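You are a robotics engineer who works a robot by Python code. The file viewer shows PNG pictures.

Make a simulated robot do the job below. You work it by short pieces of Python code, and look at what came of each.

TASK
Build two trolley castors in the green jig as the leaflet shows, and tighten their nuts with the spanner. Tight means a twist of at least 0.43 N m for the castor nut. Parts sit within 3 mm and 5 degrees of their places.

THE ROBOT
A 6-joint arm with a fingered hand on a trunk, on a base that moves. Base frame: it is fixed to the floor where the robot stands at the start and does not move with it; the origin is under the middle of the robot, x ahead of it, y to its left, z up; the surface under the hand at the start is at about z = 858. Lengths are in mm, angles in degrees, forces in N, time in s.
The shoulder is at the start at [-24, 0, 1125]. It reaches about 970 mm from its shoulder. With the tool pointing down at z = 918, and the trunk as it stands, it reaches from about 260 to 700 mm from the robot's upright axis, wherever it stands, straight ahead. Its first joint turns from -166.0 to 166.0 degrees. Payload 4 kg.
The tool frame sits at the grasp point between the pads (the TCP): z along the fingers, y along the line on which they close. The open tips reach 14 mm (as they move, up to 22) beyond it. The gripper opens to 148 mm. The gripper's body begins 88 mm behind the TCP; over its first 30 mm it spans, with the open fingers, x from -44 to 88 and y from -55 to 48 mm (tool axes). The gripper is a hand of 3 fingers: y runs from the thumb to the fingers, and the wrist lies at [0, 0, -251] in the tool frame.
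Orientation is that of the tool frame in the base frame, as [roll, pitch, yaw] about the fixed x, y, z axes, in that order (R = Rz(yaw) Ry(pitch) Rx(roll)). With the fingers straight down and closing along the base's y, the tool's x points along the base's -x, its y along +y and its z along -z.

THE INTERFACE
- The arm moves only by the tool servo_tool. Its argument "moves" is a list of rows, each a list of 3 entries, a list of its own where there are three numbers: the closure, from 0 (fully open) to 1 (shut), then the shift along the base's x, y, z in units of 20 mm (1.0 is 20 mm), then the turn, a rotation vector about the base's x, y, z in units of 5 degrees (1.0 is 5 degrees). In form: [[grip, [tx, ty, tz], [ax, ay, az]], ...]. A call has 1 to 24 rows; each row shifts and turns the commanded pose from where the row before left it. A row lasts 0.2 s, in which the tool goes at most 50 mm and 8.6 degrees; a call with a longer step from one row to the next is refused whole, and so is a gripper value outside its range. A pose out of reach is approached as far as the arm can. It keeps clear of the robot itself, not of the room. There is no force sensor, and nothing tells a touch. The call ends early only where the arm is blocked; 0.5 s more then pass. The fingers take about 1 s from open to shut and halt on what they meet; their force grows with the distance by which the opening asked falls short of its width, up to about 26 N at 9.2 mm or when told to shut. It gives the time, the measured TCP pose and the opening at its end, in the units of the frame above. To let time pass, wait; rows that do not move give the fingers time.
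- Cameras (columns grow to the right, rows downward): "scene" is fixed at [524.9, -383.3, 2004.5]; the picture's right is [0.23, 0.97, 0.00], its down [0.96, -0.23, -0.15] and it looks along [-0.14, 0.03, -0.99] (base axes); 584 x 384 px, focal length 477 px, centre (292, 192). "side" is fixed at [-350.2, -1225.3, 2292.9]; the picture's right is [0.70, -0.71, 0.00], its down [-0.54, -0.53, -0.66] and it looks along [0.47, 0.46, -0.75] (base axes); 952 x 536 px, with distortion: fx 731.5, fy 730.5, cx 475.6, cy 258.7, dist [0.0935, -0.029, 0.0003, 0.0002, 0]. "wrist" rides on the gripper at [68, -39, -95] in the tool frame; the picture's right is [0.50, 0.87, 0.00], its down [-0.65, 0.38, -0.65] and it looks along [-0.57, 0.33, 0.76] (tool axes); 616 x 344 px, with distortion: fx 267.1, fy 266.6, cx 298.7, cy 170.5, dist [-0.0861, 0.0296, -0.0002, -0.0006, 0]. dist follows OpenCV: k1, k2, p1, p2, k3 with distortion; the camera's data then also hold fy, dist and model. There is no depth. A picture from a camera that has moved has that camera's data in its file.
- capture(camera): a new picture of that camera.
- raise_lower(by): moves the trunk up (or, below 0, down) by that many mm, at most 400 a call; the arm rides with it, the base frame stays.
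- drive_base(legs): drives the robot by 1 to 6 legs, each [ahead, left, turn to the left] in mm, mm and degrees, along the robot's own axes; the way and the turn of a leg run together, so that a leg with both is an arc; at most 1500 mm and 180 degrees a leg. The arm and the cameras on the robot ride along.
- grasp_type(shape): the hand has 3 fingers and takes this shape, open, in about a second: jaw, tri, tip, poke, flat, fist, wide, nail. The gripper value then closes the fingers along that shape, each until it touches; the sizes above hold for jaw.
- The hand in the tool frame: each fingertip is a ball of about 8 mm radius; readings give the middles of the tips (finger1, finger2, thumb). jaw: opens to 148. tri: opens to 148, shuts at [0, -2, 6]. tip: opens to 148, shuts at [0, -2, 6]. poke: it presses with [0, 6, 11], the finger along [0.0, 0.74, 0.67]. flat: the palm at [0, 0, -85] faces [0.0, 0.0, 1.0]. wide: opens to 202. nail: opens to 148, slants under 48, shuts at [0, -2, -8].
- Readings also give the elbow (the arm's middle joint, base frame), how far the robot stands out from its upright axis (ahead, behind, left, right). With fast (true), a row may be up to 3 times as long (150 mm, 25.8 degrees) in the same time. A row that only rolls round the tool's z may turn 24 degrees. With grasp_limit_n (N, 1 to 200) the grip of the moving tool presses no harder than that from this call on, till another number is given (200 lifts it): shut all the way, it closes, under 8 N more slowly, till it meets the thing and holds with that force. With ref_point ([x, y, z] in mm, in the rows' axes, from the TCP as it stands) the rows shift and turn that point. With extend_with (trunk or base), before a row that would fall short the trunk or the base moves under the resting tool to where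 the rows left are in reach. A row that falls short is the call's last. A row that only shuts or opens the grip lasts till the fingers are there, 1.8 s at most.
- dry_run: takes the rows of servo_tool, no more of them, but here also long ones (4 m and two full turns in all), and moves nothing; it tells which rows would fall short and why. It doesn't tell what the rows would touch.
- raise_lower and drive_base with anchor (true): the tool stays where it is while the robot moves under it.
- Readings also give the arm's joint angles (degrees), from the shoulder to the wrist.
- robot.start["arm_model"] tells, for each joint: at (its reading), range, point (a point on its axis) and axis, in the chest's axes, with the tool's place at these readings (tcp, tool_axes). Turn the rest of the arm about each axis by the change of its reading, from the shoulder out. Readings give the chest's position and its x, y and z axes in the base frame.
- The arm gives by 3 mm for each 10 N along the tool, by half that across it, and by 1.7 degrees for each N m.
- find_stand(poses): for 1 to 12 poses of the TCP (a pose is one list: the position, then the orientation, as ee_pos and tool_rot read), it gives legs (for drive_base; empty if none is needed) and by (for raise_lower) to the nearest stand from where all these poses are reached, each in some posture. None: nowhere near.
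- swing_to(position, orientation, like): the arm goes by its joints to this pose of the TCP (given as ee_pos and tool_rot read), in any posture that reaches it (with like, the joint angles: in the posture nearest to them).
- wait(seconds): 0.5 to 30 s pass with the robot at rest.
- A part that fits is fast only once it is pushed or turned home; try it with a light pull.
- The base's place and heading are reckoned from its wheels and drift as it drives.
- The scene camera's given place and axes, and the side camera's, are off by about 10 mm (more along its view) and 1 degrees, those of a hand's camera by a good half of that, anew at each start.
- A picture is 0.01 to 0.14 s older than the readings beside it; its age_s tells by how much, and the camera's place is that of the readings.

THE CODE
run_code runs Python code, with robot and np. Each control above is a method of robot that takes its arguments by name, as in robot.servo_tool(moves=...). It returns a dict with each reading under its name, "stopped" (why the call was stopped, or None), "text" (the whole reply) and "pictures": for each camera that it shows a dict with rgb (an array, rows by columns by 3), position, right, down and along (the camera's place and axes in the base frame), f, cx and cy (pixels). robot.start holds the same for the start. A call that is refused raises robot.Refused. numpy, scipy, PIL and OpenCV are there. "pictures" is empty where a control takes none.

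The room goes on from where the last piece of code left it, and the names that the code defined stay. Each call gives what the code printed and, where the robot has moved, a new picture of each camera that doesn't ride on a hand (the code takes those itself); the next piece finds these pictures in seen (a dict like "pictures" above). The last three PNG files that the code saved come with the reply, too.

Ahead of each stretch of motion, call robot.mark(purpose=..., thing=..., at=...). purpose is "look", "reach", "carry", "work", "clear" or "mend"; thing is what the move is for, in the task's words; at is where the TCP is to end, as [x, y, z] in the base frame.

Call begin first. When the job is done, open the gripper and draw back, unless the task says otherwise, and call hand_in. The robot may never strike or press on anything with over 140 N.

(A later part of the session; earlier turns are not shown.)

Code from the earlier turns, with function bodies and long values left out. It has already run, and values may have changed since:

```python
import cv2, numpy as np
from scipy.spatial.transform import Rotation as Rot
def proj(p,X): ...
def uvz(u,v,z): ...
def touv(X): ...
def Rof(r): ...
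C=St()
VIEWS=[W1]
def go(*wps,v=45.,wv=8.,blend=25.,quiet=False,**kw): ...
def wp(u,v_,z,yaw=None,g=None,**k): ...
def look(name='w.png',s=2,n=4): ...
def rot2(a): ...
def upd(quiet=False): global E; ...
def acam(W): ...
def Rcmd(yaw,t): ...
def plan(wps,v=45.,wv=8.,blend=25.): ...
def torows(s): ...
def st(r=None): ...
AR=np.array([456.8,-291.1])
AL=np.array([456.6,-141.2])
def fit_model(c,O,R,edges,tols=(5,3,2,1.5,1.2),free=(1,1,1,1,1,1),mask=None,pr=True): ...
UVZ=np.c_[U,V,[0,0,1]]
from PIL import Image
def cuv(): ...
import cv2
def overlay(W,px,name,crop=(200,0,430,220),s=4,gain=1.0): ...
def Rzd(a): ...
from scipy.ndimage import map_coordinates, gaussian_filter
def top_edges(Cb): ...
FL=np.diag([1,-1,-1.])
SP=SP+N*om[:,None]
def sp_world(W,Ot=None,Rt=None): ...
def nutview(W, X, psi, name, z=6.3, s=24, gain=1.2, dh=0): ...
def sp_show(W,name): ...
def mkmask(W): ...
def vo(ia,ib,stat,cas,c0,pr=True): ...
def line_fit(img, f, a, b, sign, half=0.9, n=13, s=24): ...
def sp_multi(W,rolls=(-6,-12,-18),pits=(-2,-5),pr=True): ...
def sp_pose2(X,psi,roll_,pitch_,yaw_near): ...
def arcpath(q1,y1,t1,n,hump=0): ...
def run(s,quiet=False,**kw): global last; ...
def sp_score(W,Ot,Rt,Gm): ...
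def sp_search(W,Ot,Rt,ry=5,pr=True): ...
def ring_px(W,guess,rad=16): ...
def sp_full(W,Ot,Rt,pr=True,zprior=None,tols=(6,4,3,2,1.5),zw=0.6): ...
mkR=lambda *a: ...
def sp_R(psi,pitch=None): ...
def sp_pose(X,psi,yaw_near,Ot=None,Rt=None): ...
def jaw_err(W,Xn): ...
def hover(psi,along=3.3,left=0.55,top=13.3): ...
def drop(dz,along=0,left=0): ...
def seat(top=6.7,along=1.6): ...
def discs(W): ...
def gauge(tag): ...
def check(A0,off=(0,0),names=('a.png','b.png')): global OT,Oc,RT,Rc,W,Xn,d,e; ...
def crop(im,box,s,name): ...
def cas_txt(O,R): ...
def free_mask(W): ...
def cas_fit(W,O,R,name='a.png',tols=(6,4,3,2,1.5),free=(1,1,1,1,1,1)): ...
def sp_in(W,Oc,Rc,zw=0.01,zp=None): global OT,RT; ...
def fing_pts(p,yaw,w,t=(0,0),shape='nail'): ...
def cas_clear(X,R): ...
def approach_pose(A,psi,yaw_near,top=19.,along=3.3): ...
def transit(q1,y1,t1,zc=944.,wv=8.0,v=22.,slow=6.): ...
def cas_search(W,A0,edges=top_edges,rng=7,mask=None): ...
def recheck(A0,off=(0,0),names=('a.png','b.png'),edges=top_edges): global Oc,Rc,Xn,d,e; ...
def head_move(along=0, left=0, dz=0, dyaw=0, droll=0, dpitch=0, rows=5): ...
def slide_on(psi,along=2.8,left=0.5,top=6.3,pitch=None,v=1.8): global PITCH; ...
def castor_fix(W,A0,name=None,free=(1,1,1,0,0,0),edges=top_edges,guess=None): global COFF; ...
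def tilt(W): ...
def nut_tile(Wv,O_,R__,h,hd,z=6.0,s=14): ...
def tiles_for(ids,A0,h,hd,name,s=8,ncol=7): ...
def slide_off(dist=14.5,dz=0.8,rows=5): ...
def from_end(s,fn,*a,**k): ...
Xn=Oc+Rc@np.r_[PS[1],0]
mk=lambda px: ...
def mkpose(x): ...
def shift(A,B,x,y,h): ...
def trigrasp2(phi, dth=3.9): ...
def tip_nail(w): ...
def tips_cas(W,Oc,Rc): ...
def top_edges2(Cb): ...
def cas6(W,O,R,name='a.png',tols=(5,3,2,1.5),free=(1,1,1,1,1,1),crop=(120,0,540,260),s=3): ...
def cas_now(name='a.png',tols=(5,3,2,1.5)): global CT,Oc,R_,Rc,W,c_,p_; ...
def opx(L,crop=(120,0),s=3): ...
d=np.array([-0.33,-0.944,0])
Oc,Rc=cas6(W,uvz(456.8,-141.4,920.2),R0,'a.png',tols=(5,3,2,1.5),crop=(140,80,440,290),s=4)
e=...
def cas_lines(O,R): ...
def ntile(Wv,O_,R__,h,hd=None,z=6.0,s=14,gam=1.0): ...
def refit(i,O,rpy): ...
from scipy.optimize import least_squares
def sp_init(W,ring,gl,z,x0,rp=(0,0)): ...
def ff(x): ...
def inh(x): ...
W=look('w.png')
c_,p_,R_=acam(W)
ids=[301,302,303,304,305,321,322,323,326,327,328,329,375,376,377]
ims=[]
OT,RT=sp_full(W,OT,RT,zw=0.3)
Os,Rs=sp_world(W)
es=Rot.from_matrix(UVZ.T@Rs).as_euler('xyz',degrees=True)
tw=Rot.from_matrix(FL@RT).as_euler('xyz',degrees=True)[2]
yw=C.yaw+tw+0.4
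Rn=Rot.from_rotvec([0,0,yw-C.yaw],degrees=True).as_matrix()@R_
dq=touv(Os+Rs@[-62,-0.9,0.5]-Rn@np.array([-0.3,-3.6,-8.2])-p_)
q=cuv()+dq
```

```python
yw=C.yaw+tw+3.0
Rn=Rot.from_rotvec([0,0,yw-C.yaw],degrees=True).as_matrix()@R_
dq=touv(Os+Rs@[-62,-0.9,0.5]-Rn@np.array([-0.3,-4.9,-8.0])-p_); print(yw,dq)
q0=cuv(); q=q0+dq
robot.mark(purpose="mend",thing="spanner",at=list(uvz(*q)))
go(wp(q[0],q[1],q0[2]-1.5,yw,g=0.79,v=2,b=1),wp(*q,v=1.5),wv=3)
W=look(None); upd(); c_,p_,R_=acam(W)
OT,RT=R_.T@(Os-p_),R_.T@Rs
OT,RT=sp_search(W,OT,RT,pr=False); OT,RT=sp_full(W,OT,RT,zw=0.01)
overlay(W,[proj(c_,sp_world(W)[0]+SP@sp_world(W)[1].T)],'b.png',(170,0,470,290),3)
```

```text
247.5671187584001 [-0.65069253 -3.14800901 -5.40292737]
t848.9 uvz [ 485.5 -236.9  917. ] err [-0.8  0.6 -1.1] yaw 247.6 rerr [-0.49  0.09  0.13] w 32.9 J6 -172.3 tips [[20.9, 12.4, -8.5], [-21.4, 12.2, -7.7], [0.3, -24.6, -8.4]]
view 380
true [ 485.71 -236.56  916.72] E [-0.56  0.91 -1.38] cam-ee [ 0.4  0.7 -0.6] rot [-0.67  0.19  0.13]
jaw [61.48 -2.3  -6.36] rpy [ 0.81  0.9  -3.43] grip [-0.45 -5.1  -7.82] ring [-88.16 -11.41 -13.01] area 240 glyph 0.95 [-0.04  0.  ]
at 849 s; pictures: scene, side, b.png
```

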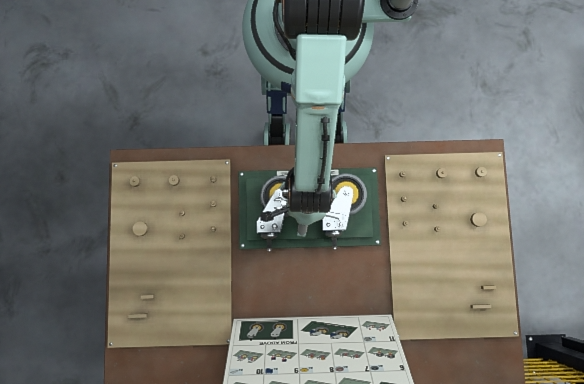

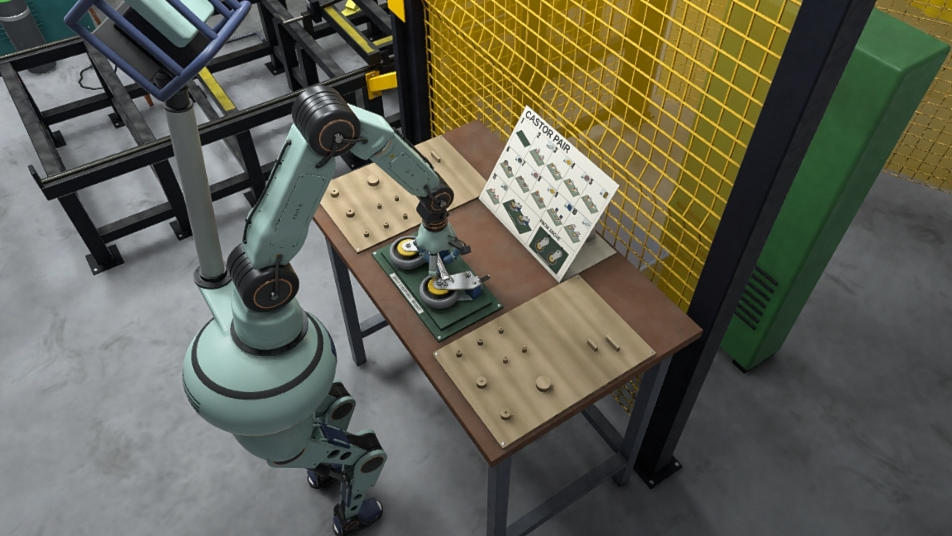

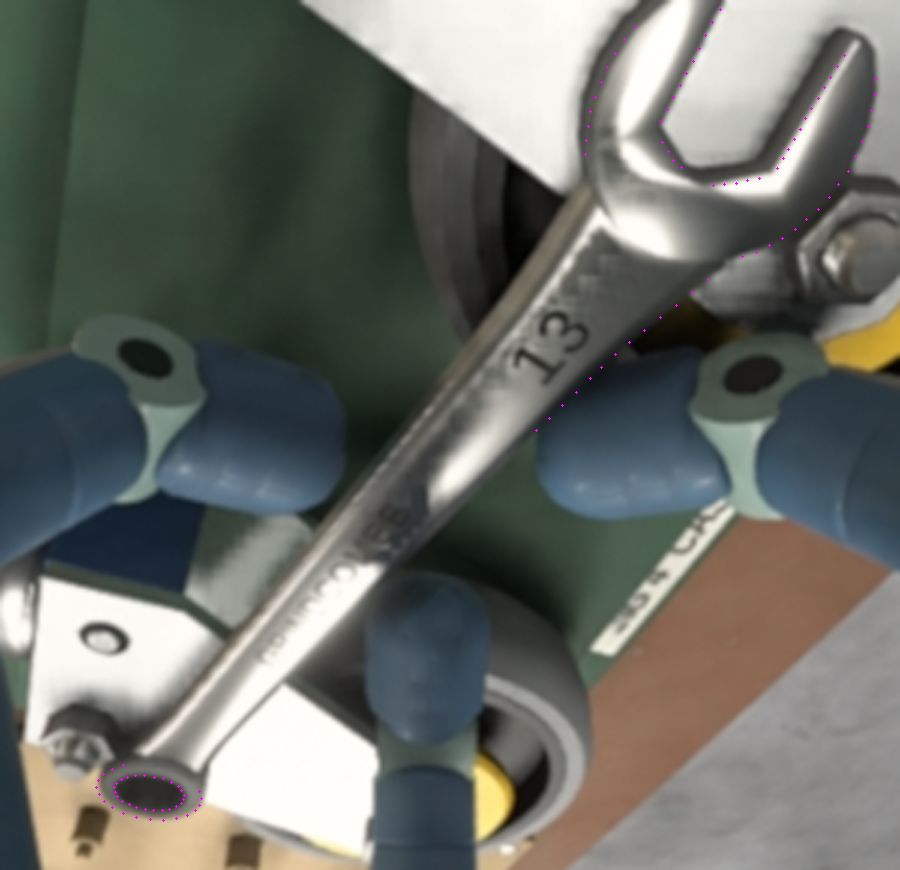

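```python
for k in range(2):
    go(wp(*(cuv()+[0,0,-0.55 if k==0 else -0.4]),v=1),quiet=True)
    W=look(None); upd(); OT,RT=sp_full(W,OT,RT,zw=0.01); zt=(OT+RT@[-62,-.9,.5])[2]
    if zt<-8.25: break
if -9.2<zt<-8.25:
    run(np.array([np.r_[C.p,C.yaw,1.0,C.t]]),grasp_limit_n=15)
    last=robot.wait(seconds=1.2); st()
    W=look('w.png'); upd(); c_,p_,R_=acam(W)
    OT,RT=sp_search(W,OT,RT); OT,RT=sp_full(W,OT,RT,zw=0.1); sp_show(W,'b.png')
```

```text
view 381
true [ 485.63 -236.62  916.67] E [-0.64  0.85 -0.88] cam-ee [ 0.4  0.6 -0.7] rot [-0.66  0.19  0.12]
jaw [61.34 -2.53 -6.58] rpy [ 0.56  0.9  -3.4 ] grip [-0.59 -5.29 -8.04] ring [-88.3  -11.57 -13.22] area 243 glyph 0.95 [-0.03 -0.  ]
view 382
true [ 486.63 -235.42  917.66] E [0.36 2.05 0.51] cam-ee [3.2 2.3 1.1] rot [-0.5   0.12  0.14]
jaw [61.53 -1.62 -6.52] rpy [ 0.87  0.88 -3.42] grip [-0.4  -4.41 -7.96] ring [-88.11 -10.69 -13.13] area 243 glyph 0.96 [-0.04 -0.01]
at 850 s; pictures: scene, side
```

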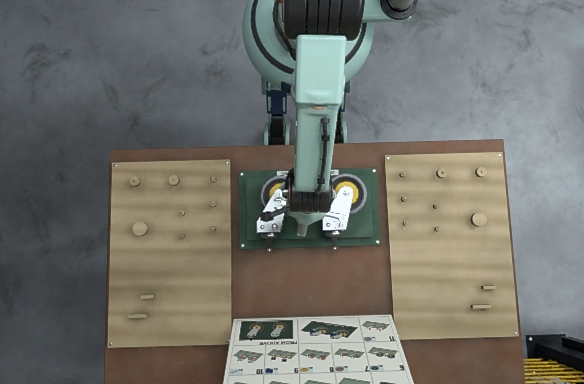

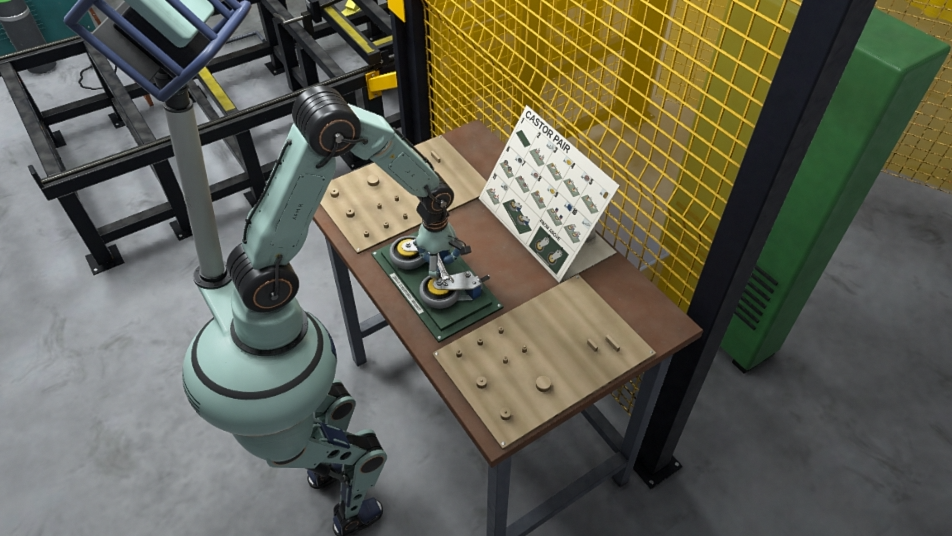

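```python
go(wp(*(cuv()+[-0.3,0,-0.65]),v=1),quiet=True)
W=look(None); upd(); OT,RT=sp_full(W,OT,RT,zw=0.01); zt=(OT+RT@[-62,-.9,.5])[2]
if -9.25<zt<-8.25:
    run(np.array([np.r_[C.p,C.yaw,1.0,C.t]]),grasp_limit_n=15)
    last=robot.wait(seconds=1.2); st()
    W=look('w.png'); upd(); c_,p_,R_=acam(W)
    OT,RT=sp_search(W,OT,RT); OT,RT=sp_full(W,OT,RT,zw=0.1); sp_show(W,'b.png')
```

```text
view 383
true [ 485.3  -235.81  915.74] E [-0.67  1.66 -0.75] cam-ee [-0.1 -0.2 -0.3] rot [-0.7   0.18  0.14]
jaw [61.39 -2.43 -7.55] rpy [ 0.64  0.88 -3.42] grip [-0.54 -5.23 -8.99] ring [-88.25 -11.54 -14.16] area 239 glyph 0.95 [-0.04 -0.01]
t851.1 uvz [ 485.2 -235.7  916. ] err [-0.8  1.7 -0.5] yaw 247.6 rerr [-0.49  0.09  0.13] w 17.3 J6 -172.2 tips [[10.7, 6.5, -7.3], [-11.1, 5.8, -7.8], [-0.1, -21.4, -8.0]]
t852.3 uvz [ 485.3 -235.7  915.8] err [-0.7  1.8 -0.7] yaw 247.6 rerr [-0.49  0.09  0.13] w 9.8 J6 -172.2 tips [[5.3, 4.7, -8.4], [-6.8, 4.4, -8.4], [-0.8, -20.1, -8.1]]
view 384
true [ 485.23 -235.82  915.65] E [-0.74  1.65 -0.85] cam-ee [-0.1 -0.2 -0.3] rot [-0.7   0.2   0.13]
jaw [61.02 -7.94 -7.88] rpy [-0.81  0.56 -0.41] grip [-0.97 -7.49 -8.99] ring [-88.92  -9.28 -13.63] glyph (array([0.35494136, 0.02925353]), np.float32(0.91236496))
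jaw [61.76 -8.46 -8.83] rpy [-2.33  0.59 -0.3 ] grip [ -0.24  -7.9  -10.  ] ring [-88.19  -9.61 -14.66] area 231 glyph 0.92 [ 0. -0.]
at 852 s; pictures: scene, side, w.png, b.png
```

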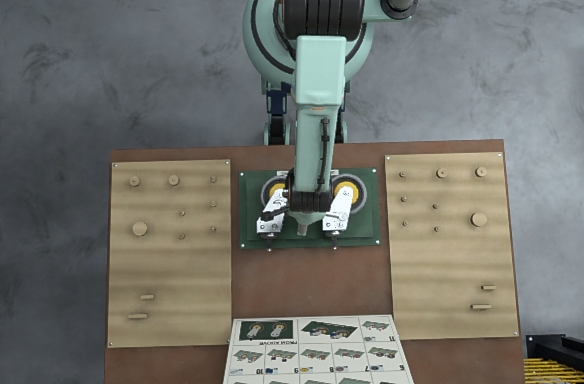

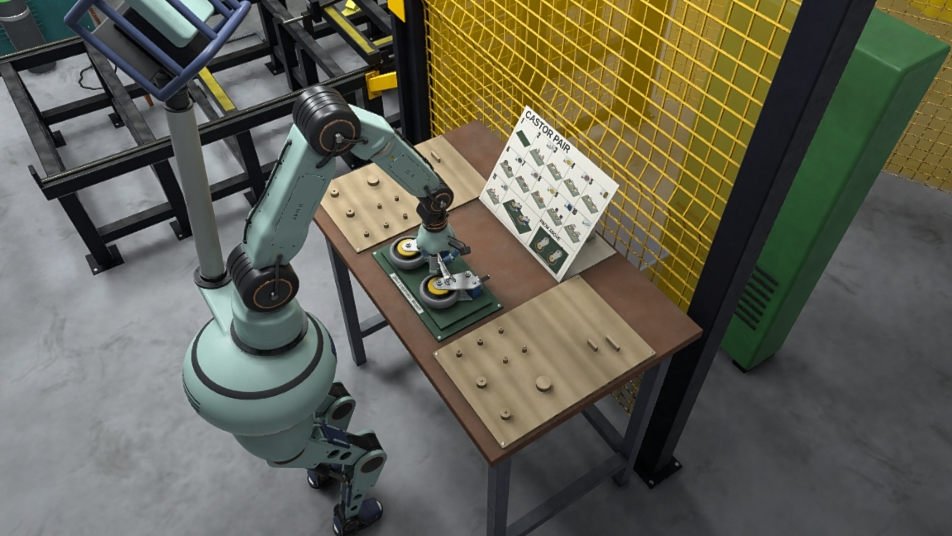

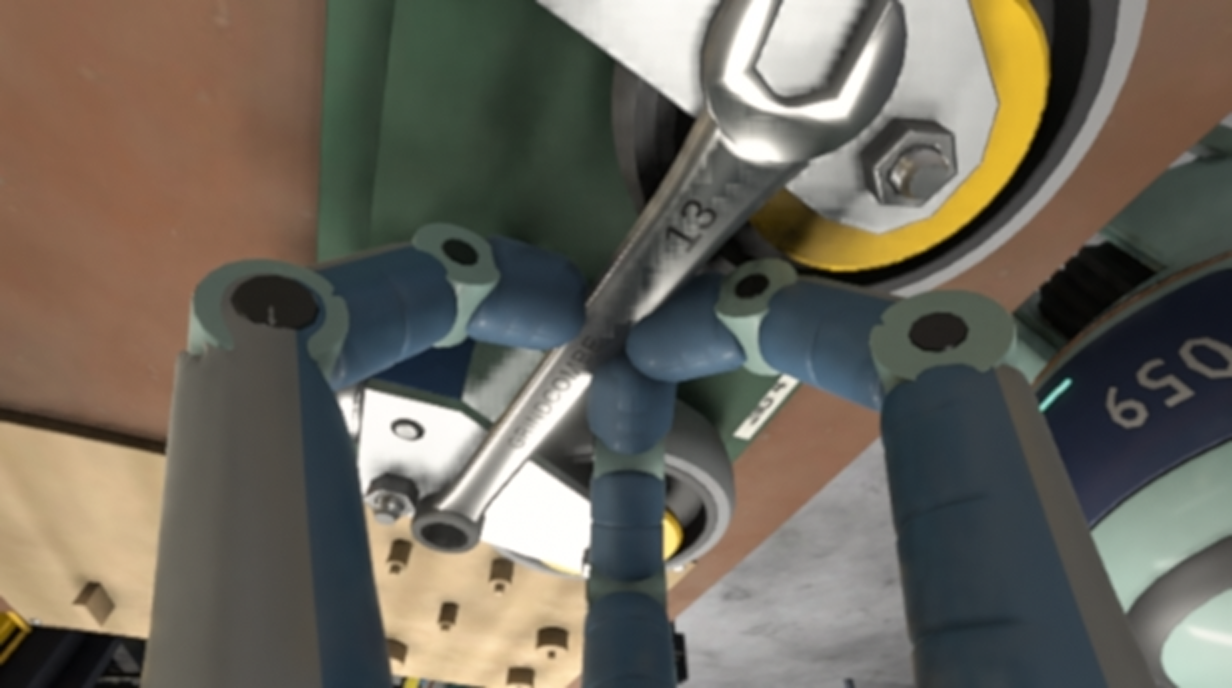

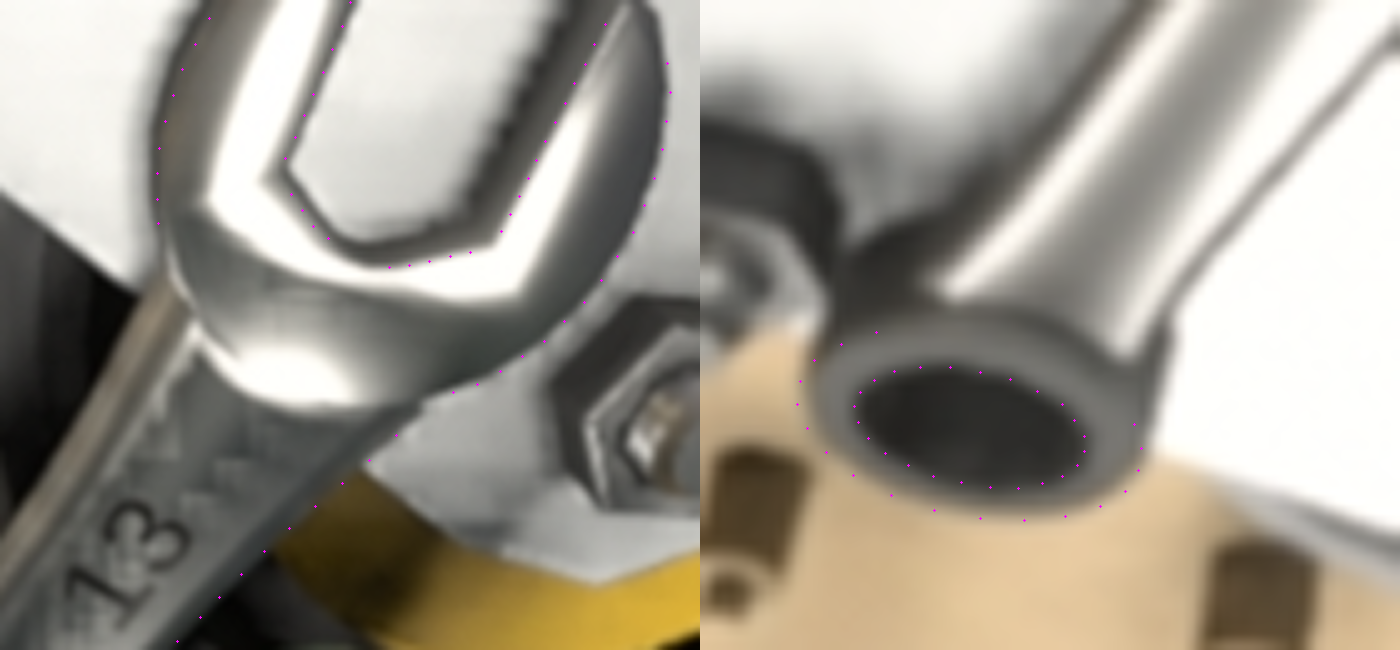

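```python
q0=cuv()
robot.mark(purpose="carry",thing="spanner",at=list(uvz(492,-217,922)))
go(wp(q0[0]-0.5,q0[1],q0[2]+6,v=2.5,b=0),wp(q0[0]-1,q0[1]+1,q0[2]+18,v=4))
W=look('w.png'); upd(); c_,p_,R_=acam(W)
OT,RT=sp_search(W,OT,RT); OT,RT=sp_full(W,OT,RT,zw=0.1); sp_show(W,'b.png')
```

```text
t854.1 uvz [ 482.4 -235.2  934.2] err [-2.6  1.3 -0.3] yaw 247.6 rerr [-0.49  0.09  0.13] w 8.9 J6 -172.3 tips [[5.3, 4.7, -8.4], [-6.8, 4.4, -8.4], [-0.8, -20.1, -8.1]]
view 385
true [ 483.21 -234.9   934.47] E [-1.77  1.57 -0.02] cam-ee [1.6 0.6 0.5] rot [-0.5   0.17  0.14]
jaw [ 61.19  -7.81 -11.41] rpy [ 3.33 -1.71 -2.24] grip [ -0.78  -9.31 -10.  ] ring [-88.75 -13.63 -11.24] glyph (array([ 0.55129672, -0.54691192]), np.float32(0.89177966))
jaw [ 61.35  -9.09 -12.51] rpy [-2.24 -4.96  1.59] grip [-0.41 -6.49 -7.69] ring [-88.41  -5.3   -3.83] area 823 glyph 0.90 [-0. -0.]
at 854 s; pictures: scene, side, w.png, b.png
```

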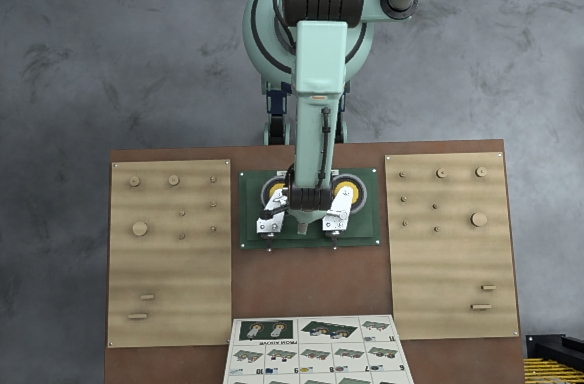

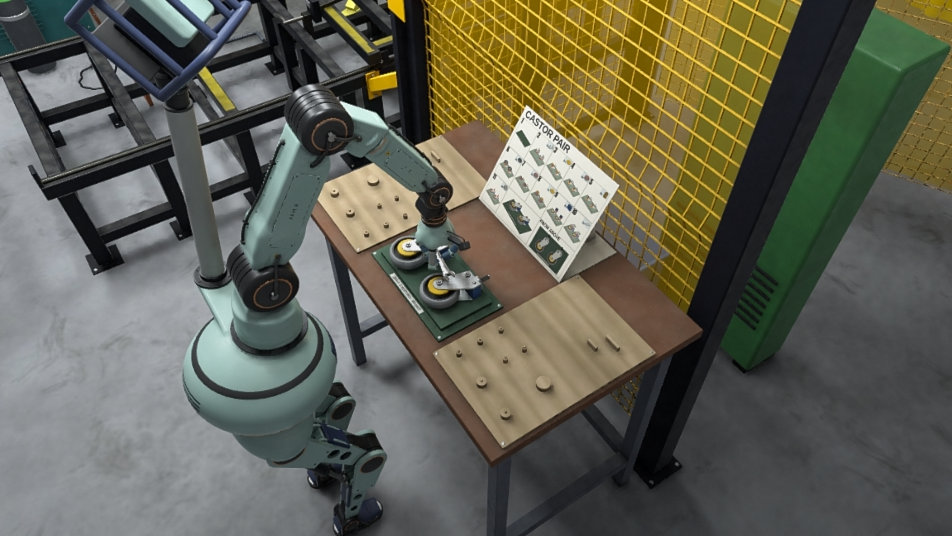

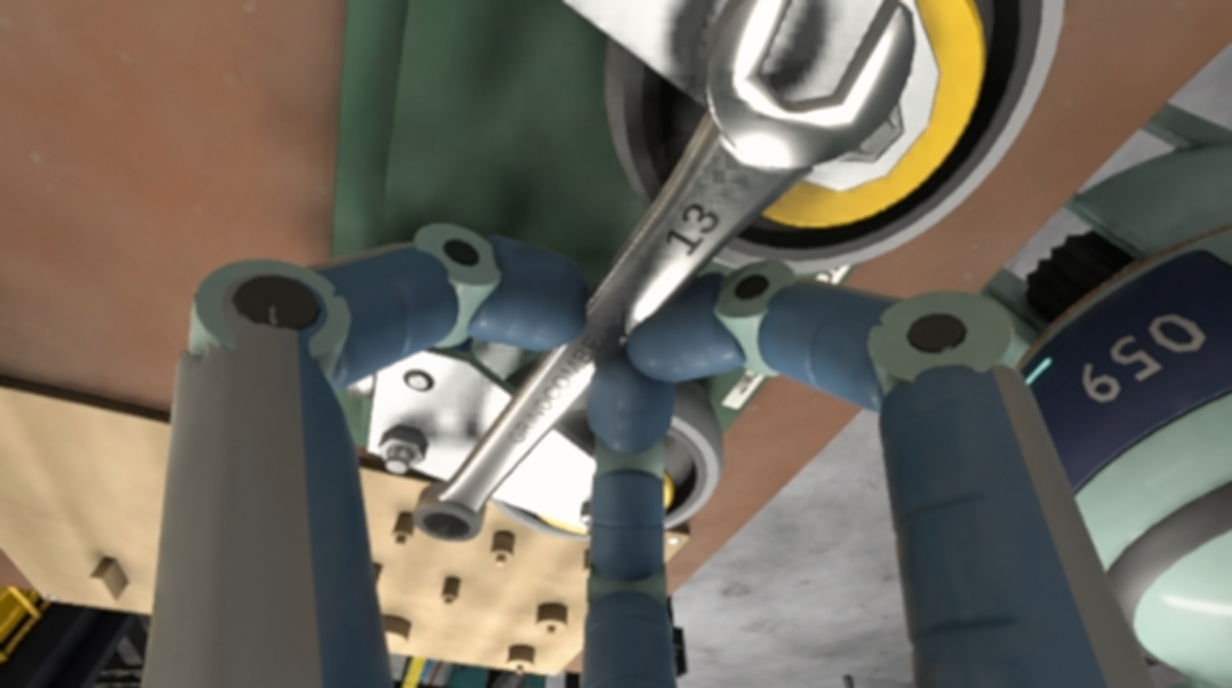

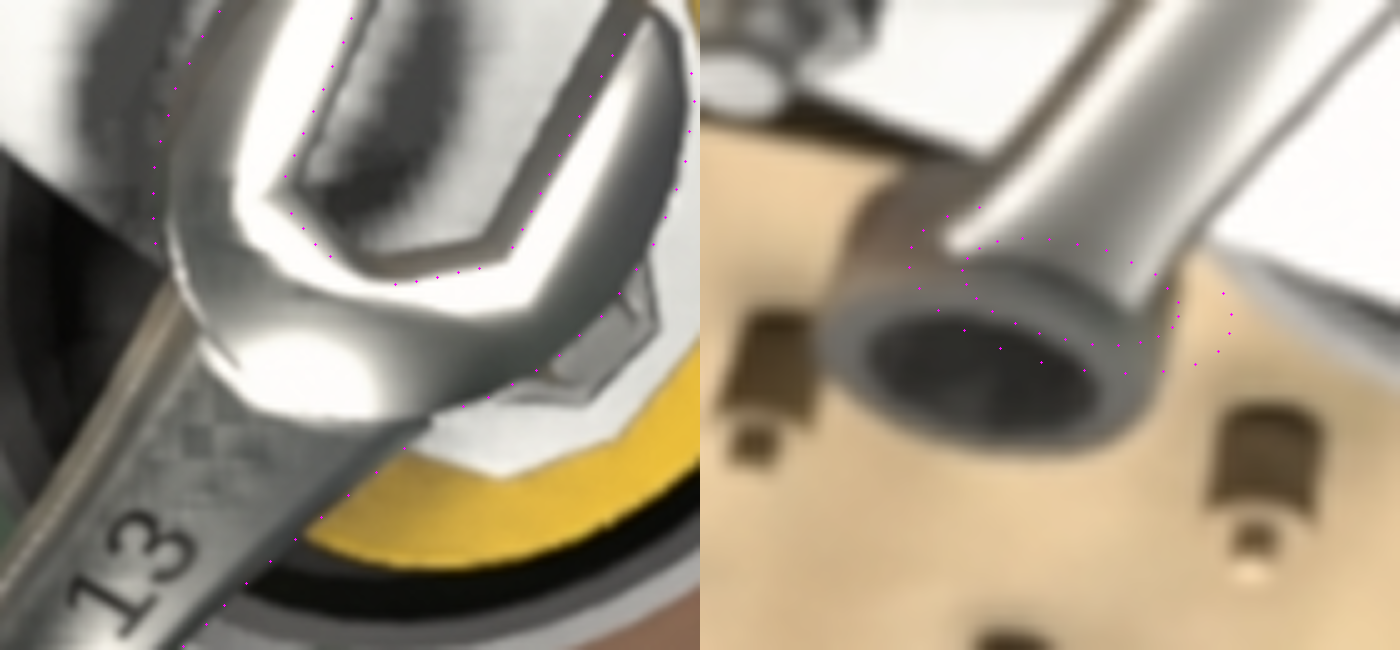

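```python
ring_px_old=ring_px
def ring_px(W,guess,rad=12):
    G=np.log(W['rgb'].astype(np.float32).mean(2)+25); gx_=gaussian_filter(G,0.8,order=(0,1)); gy_=gaussian_filter(G,0.8,order=(1,0))
    a=np.radians(np.arange(0,360,10)); best=(-1e9,)
    D=np.stack(np.meshgrid(np.arange(-rad,rad+.1,.5),np.arange(-rad,rad+.1,.5)),-1).reshape(-1,2)+np.array(guess)
    for b in (4.6,5.6,6.6):
        for th in (-5,10,25):
            Rr=rot2(th); P=np.c_[11.3*np.cos(a),b*np.sin(a)]@Rr.T; N=np.c_[b*np.cos(a),11.3*np.sin(a)]@Rr.T; N/=np.linalg.norm(N,axis=1)[:,None]
            Q=D[:,None]+P[None]; co=[Q[...,1],Q[...,0]]
            s_=map_coordinates(gx_,co,order=1)*N[:,0]+map_coordinates(gy_,co,order=1)*N[:,1]
            sc=np.tanh(s_/0.06).mean(1); k=sc.argmax()
            if sc[k]>best[0]: best=(sc[k],D[k],P,N)
    sc,c,P,N=best; k=np.linspace(-2,2,21); Q=c+P[:,None]+k[None,:,None]*N[:,None]; co=[Q[...,1],Q[...,0]]
    Gl=W['rgb'].astype(np.float32).mean(2); s_=map_coordinates(gaussian_filter(Gl,0.7,order=(0,1)),co,order=3)*N[:,0,None]+map_coordinates(gaussian_filter(Gl,0.7,order=(1,0)),co,order=3)*N[:,1,None]
    i=s_.argmax(1); ok=(i>0)&(i<20); E_=Q[np.arange(len(a)),i][ok]
    def f(x):
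        Z=(E_-x[:2])@rot2(x[4]); return (np.hypot(Z[:,0]/x[2],Z[:,1]/x[3])-1)*7
    x=least_squares(f,np.r_[c,11.3,5.6,10],loss='cauchy',f_scale=.3).x
    cov=rot2(x[4])@np.diag([x[2]**2/4,x[3]**2/4])@rot2(x[4]).T
    return x[:2],cov,(np.pi*x[2]*x[3] if sc>0.5 else 999)
for i in (384,383,327,328,304,385):
    Wv=VIEWS[i]; g_=np.array([224,262.]); a1=ring_px(Wv,g_); a0=ring_px_old(Wv,a1[0])
    an=lambda cv:0.5*np.degrees(np.arctan2(2*cv[0,1],cv[0,0]-cv[1,1]))
    print(i,a1[0].round(2),round(an(a1[1]),1),round(a1[2]),'| old',a0[0].round(2),round(an(a0[1]),1),round(a0[2]))
OT,RT=sp_full(W,np.array([61.7,-8.4,-11]),FL@Rot.from_euler('xyz',[-2,-1.5,-.3],degrees=True).as_matrix(),zw=0.1); sp_show(W,'b.png')
```

```text
384 [221.72 267.33] 12.3 222 | old [221.57 267.37] 12.0 231
383 [219.07 265.79] 9.1 222 | old [218.67 265.76] 9.1 239
327 [220.12 268.63] 16.8 221 | old [220.06 268.58] 16.8 219
328 [225.25 260.55] 15.0 195 | old [224.75 260.36] 14.4 183
304 [221.26 259.93] 18.5 194 | old [221.25 259.9 ] 18.5 190
385 [222.36 262.83] 11.8 244 | old [222.72 262.03] 12.4 212
jaw [ 61.64  -8.18 -10.83] rpy [-3.26 -1.35 -0.36] grip [-0.36 -7.69 -9.92] ring [-88.41  -9.56 -11.58] area 245 glyph 0.92 [-0.01 -0.02]
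at 854 s; pictures: b.png
```

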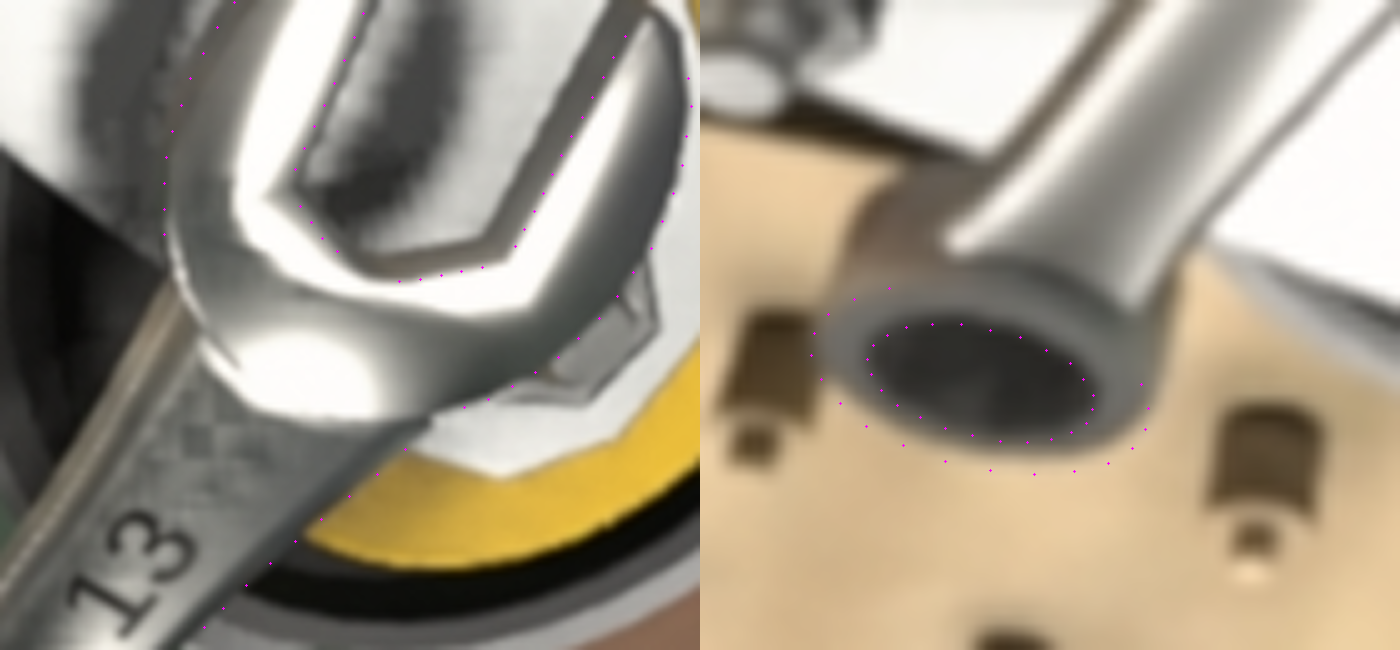

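```python
PITCH=7.0; ZP=-9.9
def check(A0,off=(0,0),names=('a.png','b.png')):
    global W,OT,RT,Oc,Rc,Xn,d,e
    W=look(None); upd()
    OT,RT=sp_full(W,OT,RT,zprior=ZP,zw=3)
    Oc,Rc=castor_fix(W,A0,names[0]); Xn=Oc+Rc@np.array([off[0],off[1],0.]); d,e=jaw_err(W,Xn)
    if names[1]: nutview(W,Xn,e[2],names[1],gain=1.1)
q,y,t=approach_pose(AR+[-0.3,0.6],242.5,C.yaw,top=9.5,along=18.5); q=q-[-1.5,1.3,-0.6]; print(q,y,t)
q0=cuv()
robot.mark(purpose="carry",thing="spanner",at=list(uvz(*q)))
go(wp(q[0],q[1],max(q0[2],q[2]+9),y,1.0,v=9,t=t,b=5),wp(*q,y,1.0,v=3.5,t=t),wv=4)
check(AR)
```

```text
[ 483.01761354 -214.34467451  928.05207347] 230.9313370542754 [ 6.5251469 -4.9979786]
t855.9 uvz [ 482.1 -212.4  926.7] err [-0.9  2.  -1.4] yaw 230.9 rerr [-0.46  0.18  0.26] w 9.0 J6 -171.1 tips [[5.3, 4.7, -8.4], [-6.8, 4.4, -8.4], [-0.8, -20.1, -8.1]]
view 386
true [ 482.7  -211.87  926.42] E [-0.31  2.48 -1.63] cam-ee [ 1.1  1.  -0.6] rot [-0.55  0.24  0.21]
jaw [ 61.71  -8.16 -11.23] rpy [-1.43 -1.78 -0.45] grip [-0.28 -7.76 -9.82] ring [-88.35  -9.65 -10.86] area 186 glyph 0.86 [ 0.01 -0.  ]
res 0.13 23 / 203 castor off [1.   0.17 1.16]
nut from jaw centre: along 19.94, left 0.76; jaw top over plate 8.35; roll 1.5 pitch 5.5 psi 242.57
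at 856 s; pictures: scene, side, a.png, b.png
```

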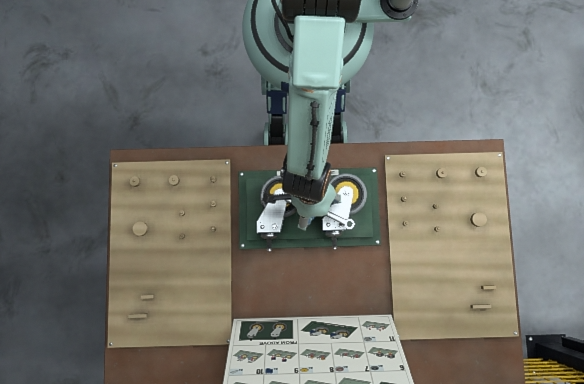

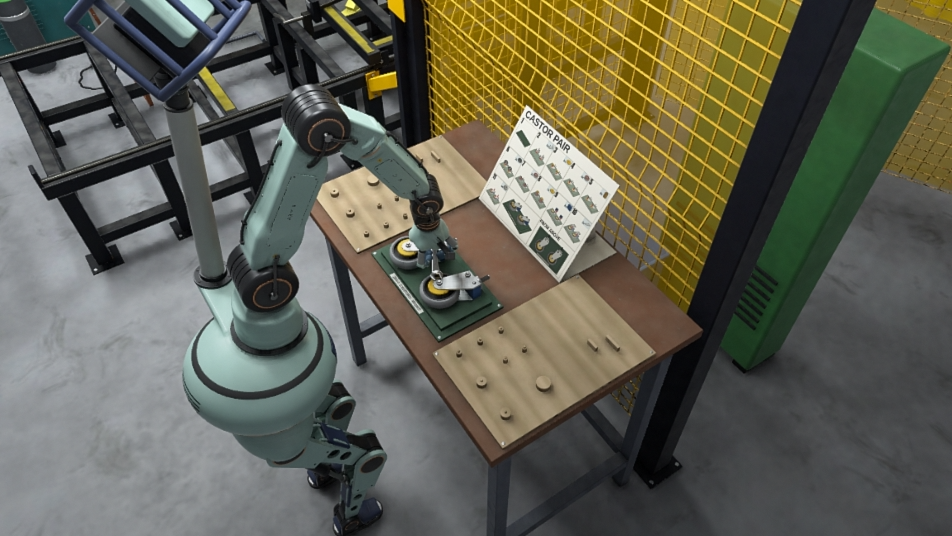

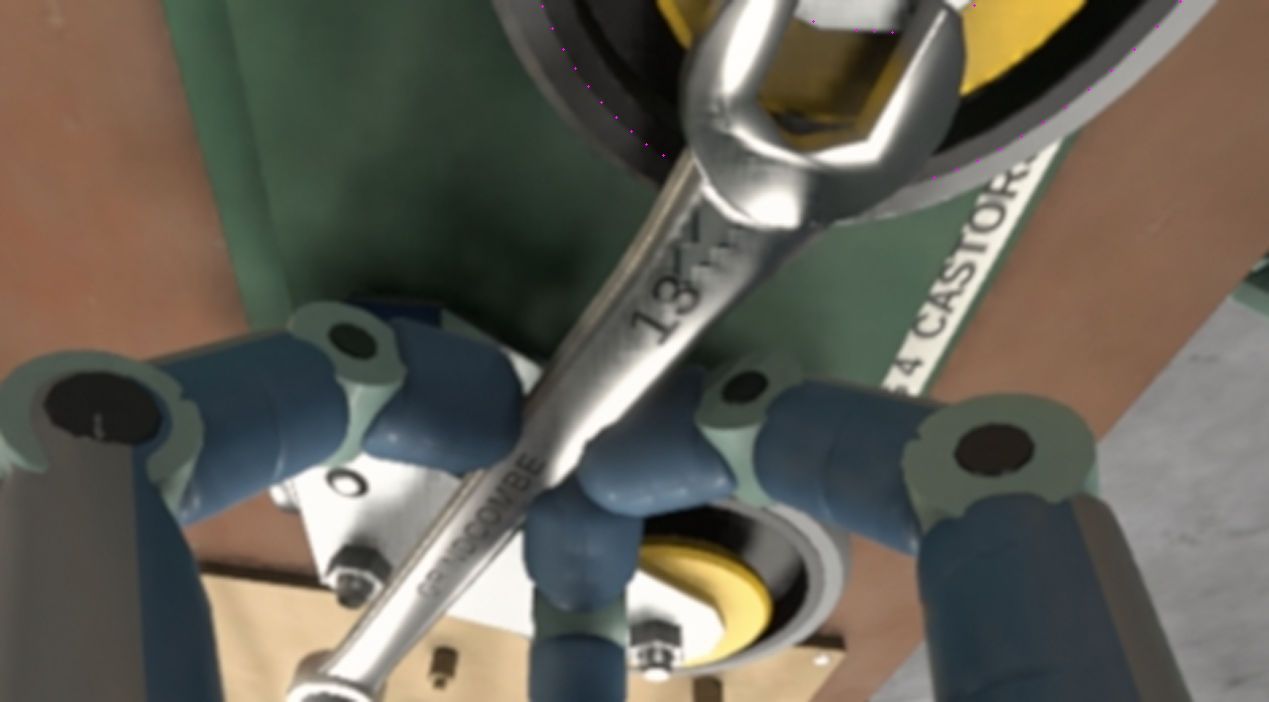

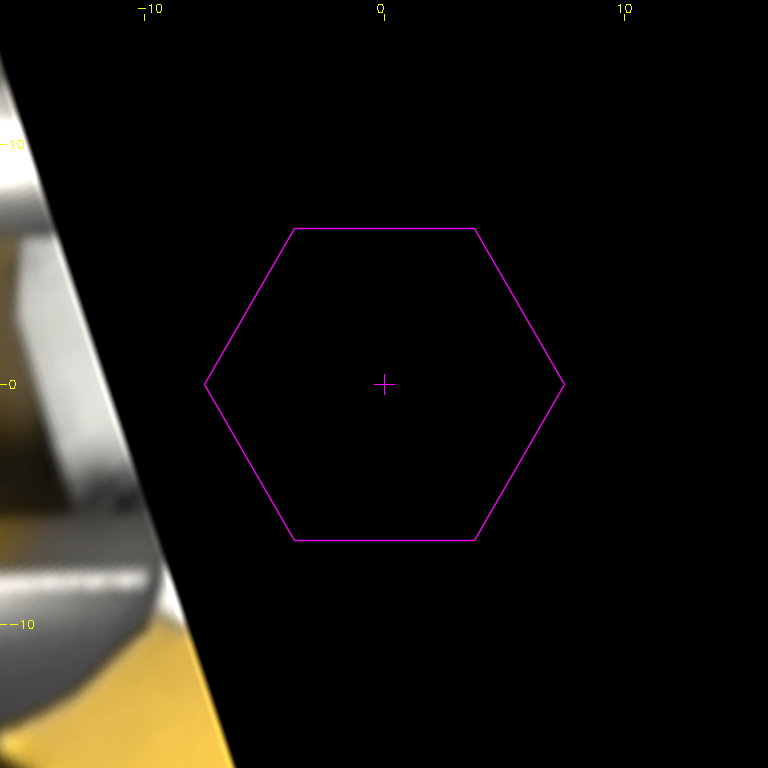

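```python
import json
print(json.dumps(robot.start['arm_model'])); print({k:v for k,v in last.items() if k not in('pictures','text')})
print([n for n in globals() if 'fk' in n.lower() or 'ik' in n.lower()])
for i in (385,380,365,364,338,343): print(i,touv(VIEWS[i]['r']['ee_pos']).round(0),round(VIEWS[i]['cmd'][1],1),VIEWS[i]['r']['joint angles'])
```

```text
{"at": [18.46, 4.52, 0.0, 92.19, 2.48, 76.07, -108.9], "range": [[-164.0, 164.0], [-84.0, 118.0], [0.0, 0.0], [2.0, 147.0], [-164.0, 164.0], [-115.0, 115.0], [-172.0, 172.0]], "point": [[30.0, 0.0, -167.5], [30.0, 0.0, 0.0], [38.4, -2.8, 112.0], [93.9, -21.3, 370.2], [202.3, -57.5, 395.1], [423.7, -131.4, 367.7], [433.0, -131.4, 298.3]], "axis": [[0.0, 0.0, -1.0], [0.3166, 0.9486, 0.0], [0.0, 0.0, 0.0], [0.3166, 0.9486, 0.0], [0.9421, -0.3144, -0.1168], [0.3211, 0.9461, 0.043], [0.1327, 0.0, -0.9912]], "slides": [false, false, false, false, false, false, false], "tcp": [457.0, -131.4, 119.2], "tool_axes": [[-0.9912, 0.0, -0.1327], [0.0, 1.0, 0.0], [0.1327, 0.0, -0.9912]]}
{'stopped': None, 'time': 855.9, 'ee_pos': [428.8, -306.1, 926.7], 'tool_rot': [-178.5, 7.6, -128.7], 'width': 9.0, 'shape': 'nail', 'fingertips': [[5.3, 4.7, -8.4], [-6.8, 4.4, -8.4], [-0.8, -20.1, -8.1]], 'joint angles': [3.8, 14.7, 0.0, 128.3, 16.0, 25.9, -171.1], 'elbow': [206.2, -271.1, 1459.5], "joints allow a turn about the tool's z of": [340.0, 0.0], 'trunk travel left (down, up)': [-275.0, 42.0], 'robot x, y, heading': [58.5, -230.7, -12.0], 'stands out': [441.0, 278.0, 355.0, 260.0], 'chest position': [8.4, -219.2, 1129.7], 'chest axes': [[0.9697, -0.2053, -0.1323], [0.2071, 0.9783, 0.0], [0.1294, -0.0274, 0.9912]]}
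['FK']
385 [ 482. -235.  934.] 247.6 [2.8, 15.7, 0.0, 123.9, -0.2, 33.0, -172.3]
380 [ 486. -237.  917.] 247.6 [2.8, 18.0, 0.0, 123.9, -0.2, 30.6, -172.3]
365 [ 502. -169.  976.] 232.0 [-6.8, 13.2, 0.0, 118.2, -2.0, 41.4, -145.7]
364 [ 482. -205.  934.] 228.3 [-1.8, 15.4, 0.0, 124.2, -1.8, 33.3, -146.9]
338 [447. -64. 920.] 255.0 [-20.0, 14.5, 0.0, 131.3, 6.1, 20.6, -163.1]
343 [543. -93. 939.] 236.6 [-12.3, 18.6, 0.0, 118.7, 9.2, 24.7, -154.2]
at 856 s; pictures: none, as the robot has not moved
```

```python
AM=robot.start['arm_model']
def fk7(j,cp,cA):
    p=np.array(AM['tcp'],float);R=np.array(AM['tool_axes'],float).T
    for k in range(6,-1,-1):
        ax=np.array(AM['axis'][k]); 
        if not ax.any(): continue
        Q=Rot.from_rotvec(ax/np.linalg.norm(ax)*(j[k]-AM['at'][k]),degrees=True).as_matrix(); o=np.array(AM['point'][k]); p=o+Q@(p-o); R=Q@R
    return cp+cA@p,cA@R
cp=np.array(last['chest position']);cA=np.array(last['chest axes']).T
pf,Rf=fk7(last['joint angles'],cp,cA); print(pf,last['ee_pos'],(Rot.from_matrix(Rf)*Rof(last).inv()).as_rotvec(degrees=True))
def ik7(p,R,j0,cp=cp,cA=cA):
    idx=[0,1,3,4,5,6]
    def f(x):
        j=np.zeros(7);j[idx]=x;pp,RR=fk7(j,cp,cA);return np.r_[pp-p,3*Rot.from_matrix(RR@R.T).as_rotvec(degrees=True)]
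    r=least_squares(f,np.array(j0)[idx]); j=np.zeros(7);j[idx]=r.x; return j
def j_for(A,az,pitch,sh=(0,0,0),along=3):
    global PITCH
    k=PITCH;PITCH=pitch;q,y,t=approach_pose(A,az+180,az+170,top=6.3,along=along);PITCH=k
    j0=np.array(last['joint angles']);j0[6]=70-y
    return ik7(uvz(*q),Rcmd(y,t).as_matrix(),j0,cp+UVZ@np.array(sh,float))
RL=AR+[72,-15.8];LL=AL+[72,-15.8]
for sh in [(0,0,0),(0,-100,0),(0,-150,0),(-100,0,0),(-80,-100,0),(0,0,-120)]:
    print(sh)
    for nm,A in (('Ra',AR),('Rl',RL),('Ll',LL)):
        print('  ',nm,[(pt,[round(j_for(A,az,pt,sh)[6]) for az in (60,70,80,90)]) for pt in (1,4,7)],'J5',j_for(A,80,7,sh)[5].round())
```

```text
[ 429.42814792 -306.09667476  926.98466622] [428.8, -306.1, 926.7] [ 0.00556387 -0.02588957  0.00406112]
(0, 0, 0)
   Ra [(1, [-159, -170, -180, -191]), (4, [-167, -178, -188, -199]), (7, [-175, -185, -195, -204])] J5 30.0
   Rl [(1, [-159, -170, -181, -192]), (4, [-166, -176, -187, -197]), (7, [-172, -182, -192, -202])] J5 37.0
   Ll [(1, [-136, -146, -156, -167]), (4, [-142, -152, -163, -173]), (7, [-148, -159, -169, -180])] J5 33.0
(0, -100, 0)
   Ra [(1, [-139, -149, -160, -170]), (4, [-147, -158, -168, -179]), (7, [-155, -166, -176, -186])] J5 27.0
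   Rl [(1, [-144, -154, -164, -175]), (4, [-150, -160, -171, -181]), (7, [-156, -167, -177, -187])] J5 34.0
   Ll [(1, [-123, -132, -142, -152]), (4, [-127, -137, -148, -158]), (7, [-132, -143, -154, -164])] J5 34.0
(0, -150, 0)
   Ra [(1, [-130, -140, -150, -160]), (4, [-137, -147, -158, -169]), (7, [-145, -156, -166, -177])] J5 27.0
   Rl [(1, [-136, -146, -156, -167]), (4, [-142, -152, -163, -173]), (7, [-148, -159, -169, -180])] J5 33.0
   Ll [(1, [-117, -127, -136, -146]), (4, [-120, -131, -141, -152]), (7, [-125, -136, -147, -157])] J5 36.0
(-100, 0, 0)
   Ra [(1, [-156, -167, -177, -188]), (4, [-162, -173, -183, -193]), (7, [-168, -178, -188, -198])] J5 39.0
   Rl [(1, [-157, -167, -178, -189]), (4, [-161, -172, -182, -193]), (7, [-166, -176, -186, -196])] J5 47.0
   Ll [(1, [-139, -149, -159, -170]), (4, [-143, -154, -164, -174]), (7, [-148, -158, -168, -179])] J5 44.0
(-80, -100, 0)
   Ra [(1, [-141, -152, -162, -173]), (4, [-147, -158, -168, -179]), (7, [-154, -164, -175, -185])] J5 34.0
   Rl [(1, [-145, -155, -165, -176]), (4, [-149, -160, -170, -181]), (7, [-154, -165, -175, -185])] J5 42.0
   Ll [(1, [-127, -137, -147, -157]), (4, [-131, -141, -151, -162]), (7, [-135, -145, -156, -166])] J5 43.0
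(0, 0, -120)
   Ra [(1, [-157, -167, -177, -188]), (4, [-162, -172, -182, -192]), (7, [-166, -177, -187, -197])] J5 50.0
   Rl [(1, [-158, -168, -178, -189]), (4, [-162, -172, -183, -193]), (7, [-166, -176, -186, -196])] J5 54.0
   Ll [(1, [-136, -146, -156, -166]), (4, [-140, -150, -160, -170]), (7, [-144, -154, -164, -174])] J5 51.0
at 856 s; pictures: none, as the robot has not moved
```

```python
q0=cuv()
robot.mark(purpose="carry",thing="spanner",at=list(uvz(*(q0+[0,0,15]))))
go(wp(*(q0+[0,0,15]),v=5))
pb=np.array(last['ee_pos'])
last=robot.drive_base(legs=[[0,-170,0]],anchor=True)
print(last['text']); st()
```

```text
t856.9 uvz [ 482.2 -213.6  942.5] err [-0.8  0.8 -0.6] yaw 230.9 rerr [-0.5   0.1   0.35] w 9.0 J6 -169.9 tips [[5.3, 4.7, -8.4], [-6.8, 4.4, -8.4], [-0.1, -18.3, -7.6]]
time: 860.9
ee_pos: [431.4, -298.0, 941.9]
tool_rot: [-178.6, 7.9, -128.9]
width: 8.9
shape: nail
fingertips: [[5.3, 4.7, -8.4], [-6.8, 4.1, -7.4], [-0.3, -20.2, -8.5]]
joint angles: [-21.4, 15.7, 0.0, 123.1, 3.3, 27.4, -134.9]
elbow: [185.4, -371.2, 1458.6]
trunk travel left (down, up): [-275.0, 42.0]
robot x, y, heading: [30.0, -389.4, -12.0]
stands out: [441.0, 278.0, 355.0, 260.0]
chest position: [-25.2, -376.1, 1128.6]
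chest axes: [[0.969, -0.2085, -0.1323], [0.2104, 0.9776, 0.0001], [0.1293, -0.028, 0.9912]]
t860.9 uvz [ 483.  -203.9  941.9] err [ 0.  10.4 -1.2] yaw 230.9 rerr [-0.14  0.14  0.07] w 8.9 J6 -134.9 tips [[5.3, 4.7, -8.4], [-6.8, 4.1, -7.4], [-0.3, -20.2, -8.5]]
at 861 s; pictures: scene, side
```

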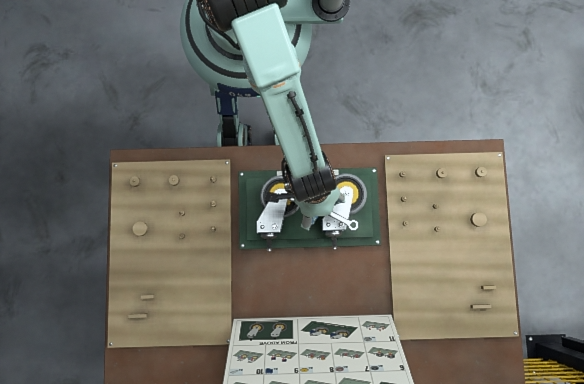

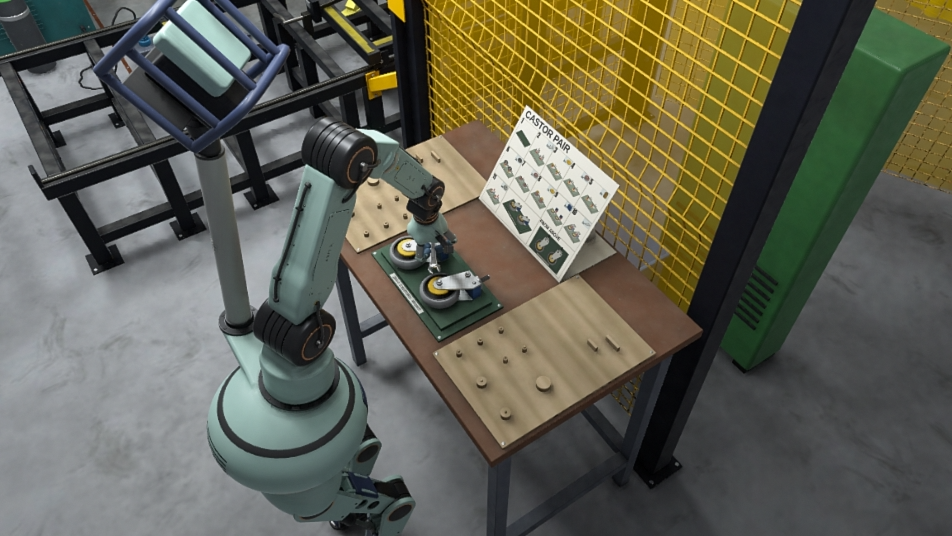

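```python
C.p=np.array(last['ee_pos'])-UVZ@np.array([-0.5,1.0,-0.6])
W=look('w.png'); upd(); c_,p_,R_=acam(W)
OT,RT=sp_full(W,OT,RT,zprior=ZP,zw=3)
def both_edges(Cb):
    P1,T1=top_edges(Cb); sh=np.r_[AL-AR,0]; P2,T2=top_edges2(Cb-sh)
    return np.vstack([P1,P2+sh]),np.vstack([T1,T2])
O0=cas_search(W,AR,both_edges,rng=12); print(touv(O0)-np.r_[AR,920.2])
mk=mkmask(W)
O2,R2,px=fit_model(c_,O0,UVZ@Rzd(0.1),both_edges,(3,2,1.5),(1,1,1,0,0,1),mask=mk); print(touv(O2)-np.r_[AR,920.2],Rot.from_matrix(UVZ.T@R2).as_euler('xyz',degrees=True))
ok=(px[:,0]>0)&(px[:,0]<615)&(px[:,1]>0)&(px[:,1]<343); px=px[ok]
overlay(W,[px[mk(px)]],'a.png',(100,0,570,300),2.7)
```

```text
view 387
true [ 483.01 -203.86  942.14] E [-0.54  1.04 -0.36] cam-ee [-0.1  0.1  0.5] rot [-0.2   0.18  0.1 ]
jaw [ 61.32  -6.46 -13.44] rpy [-0.03 -3.84 -2.  ] grip [-0.57 -7.72 -9.79] ring [-88.54 -11.89  -7.69] area 170 glyph 0.92 [-0.03  0.04]
[-0.5  2.  -1.2]
res 0.21 55 / 445
[ 0.35227311  1.70606626 -0.92165579] [0.         0.         0.44301322]
at 861 s; pictures: w.png, a.png
```

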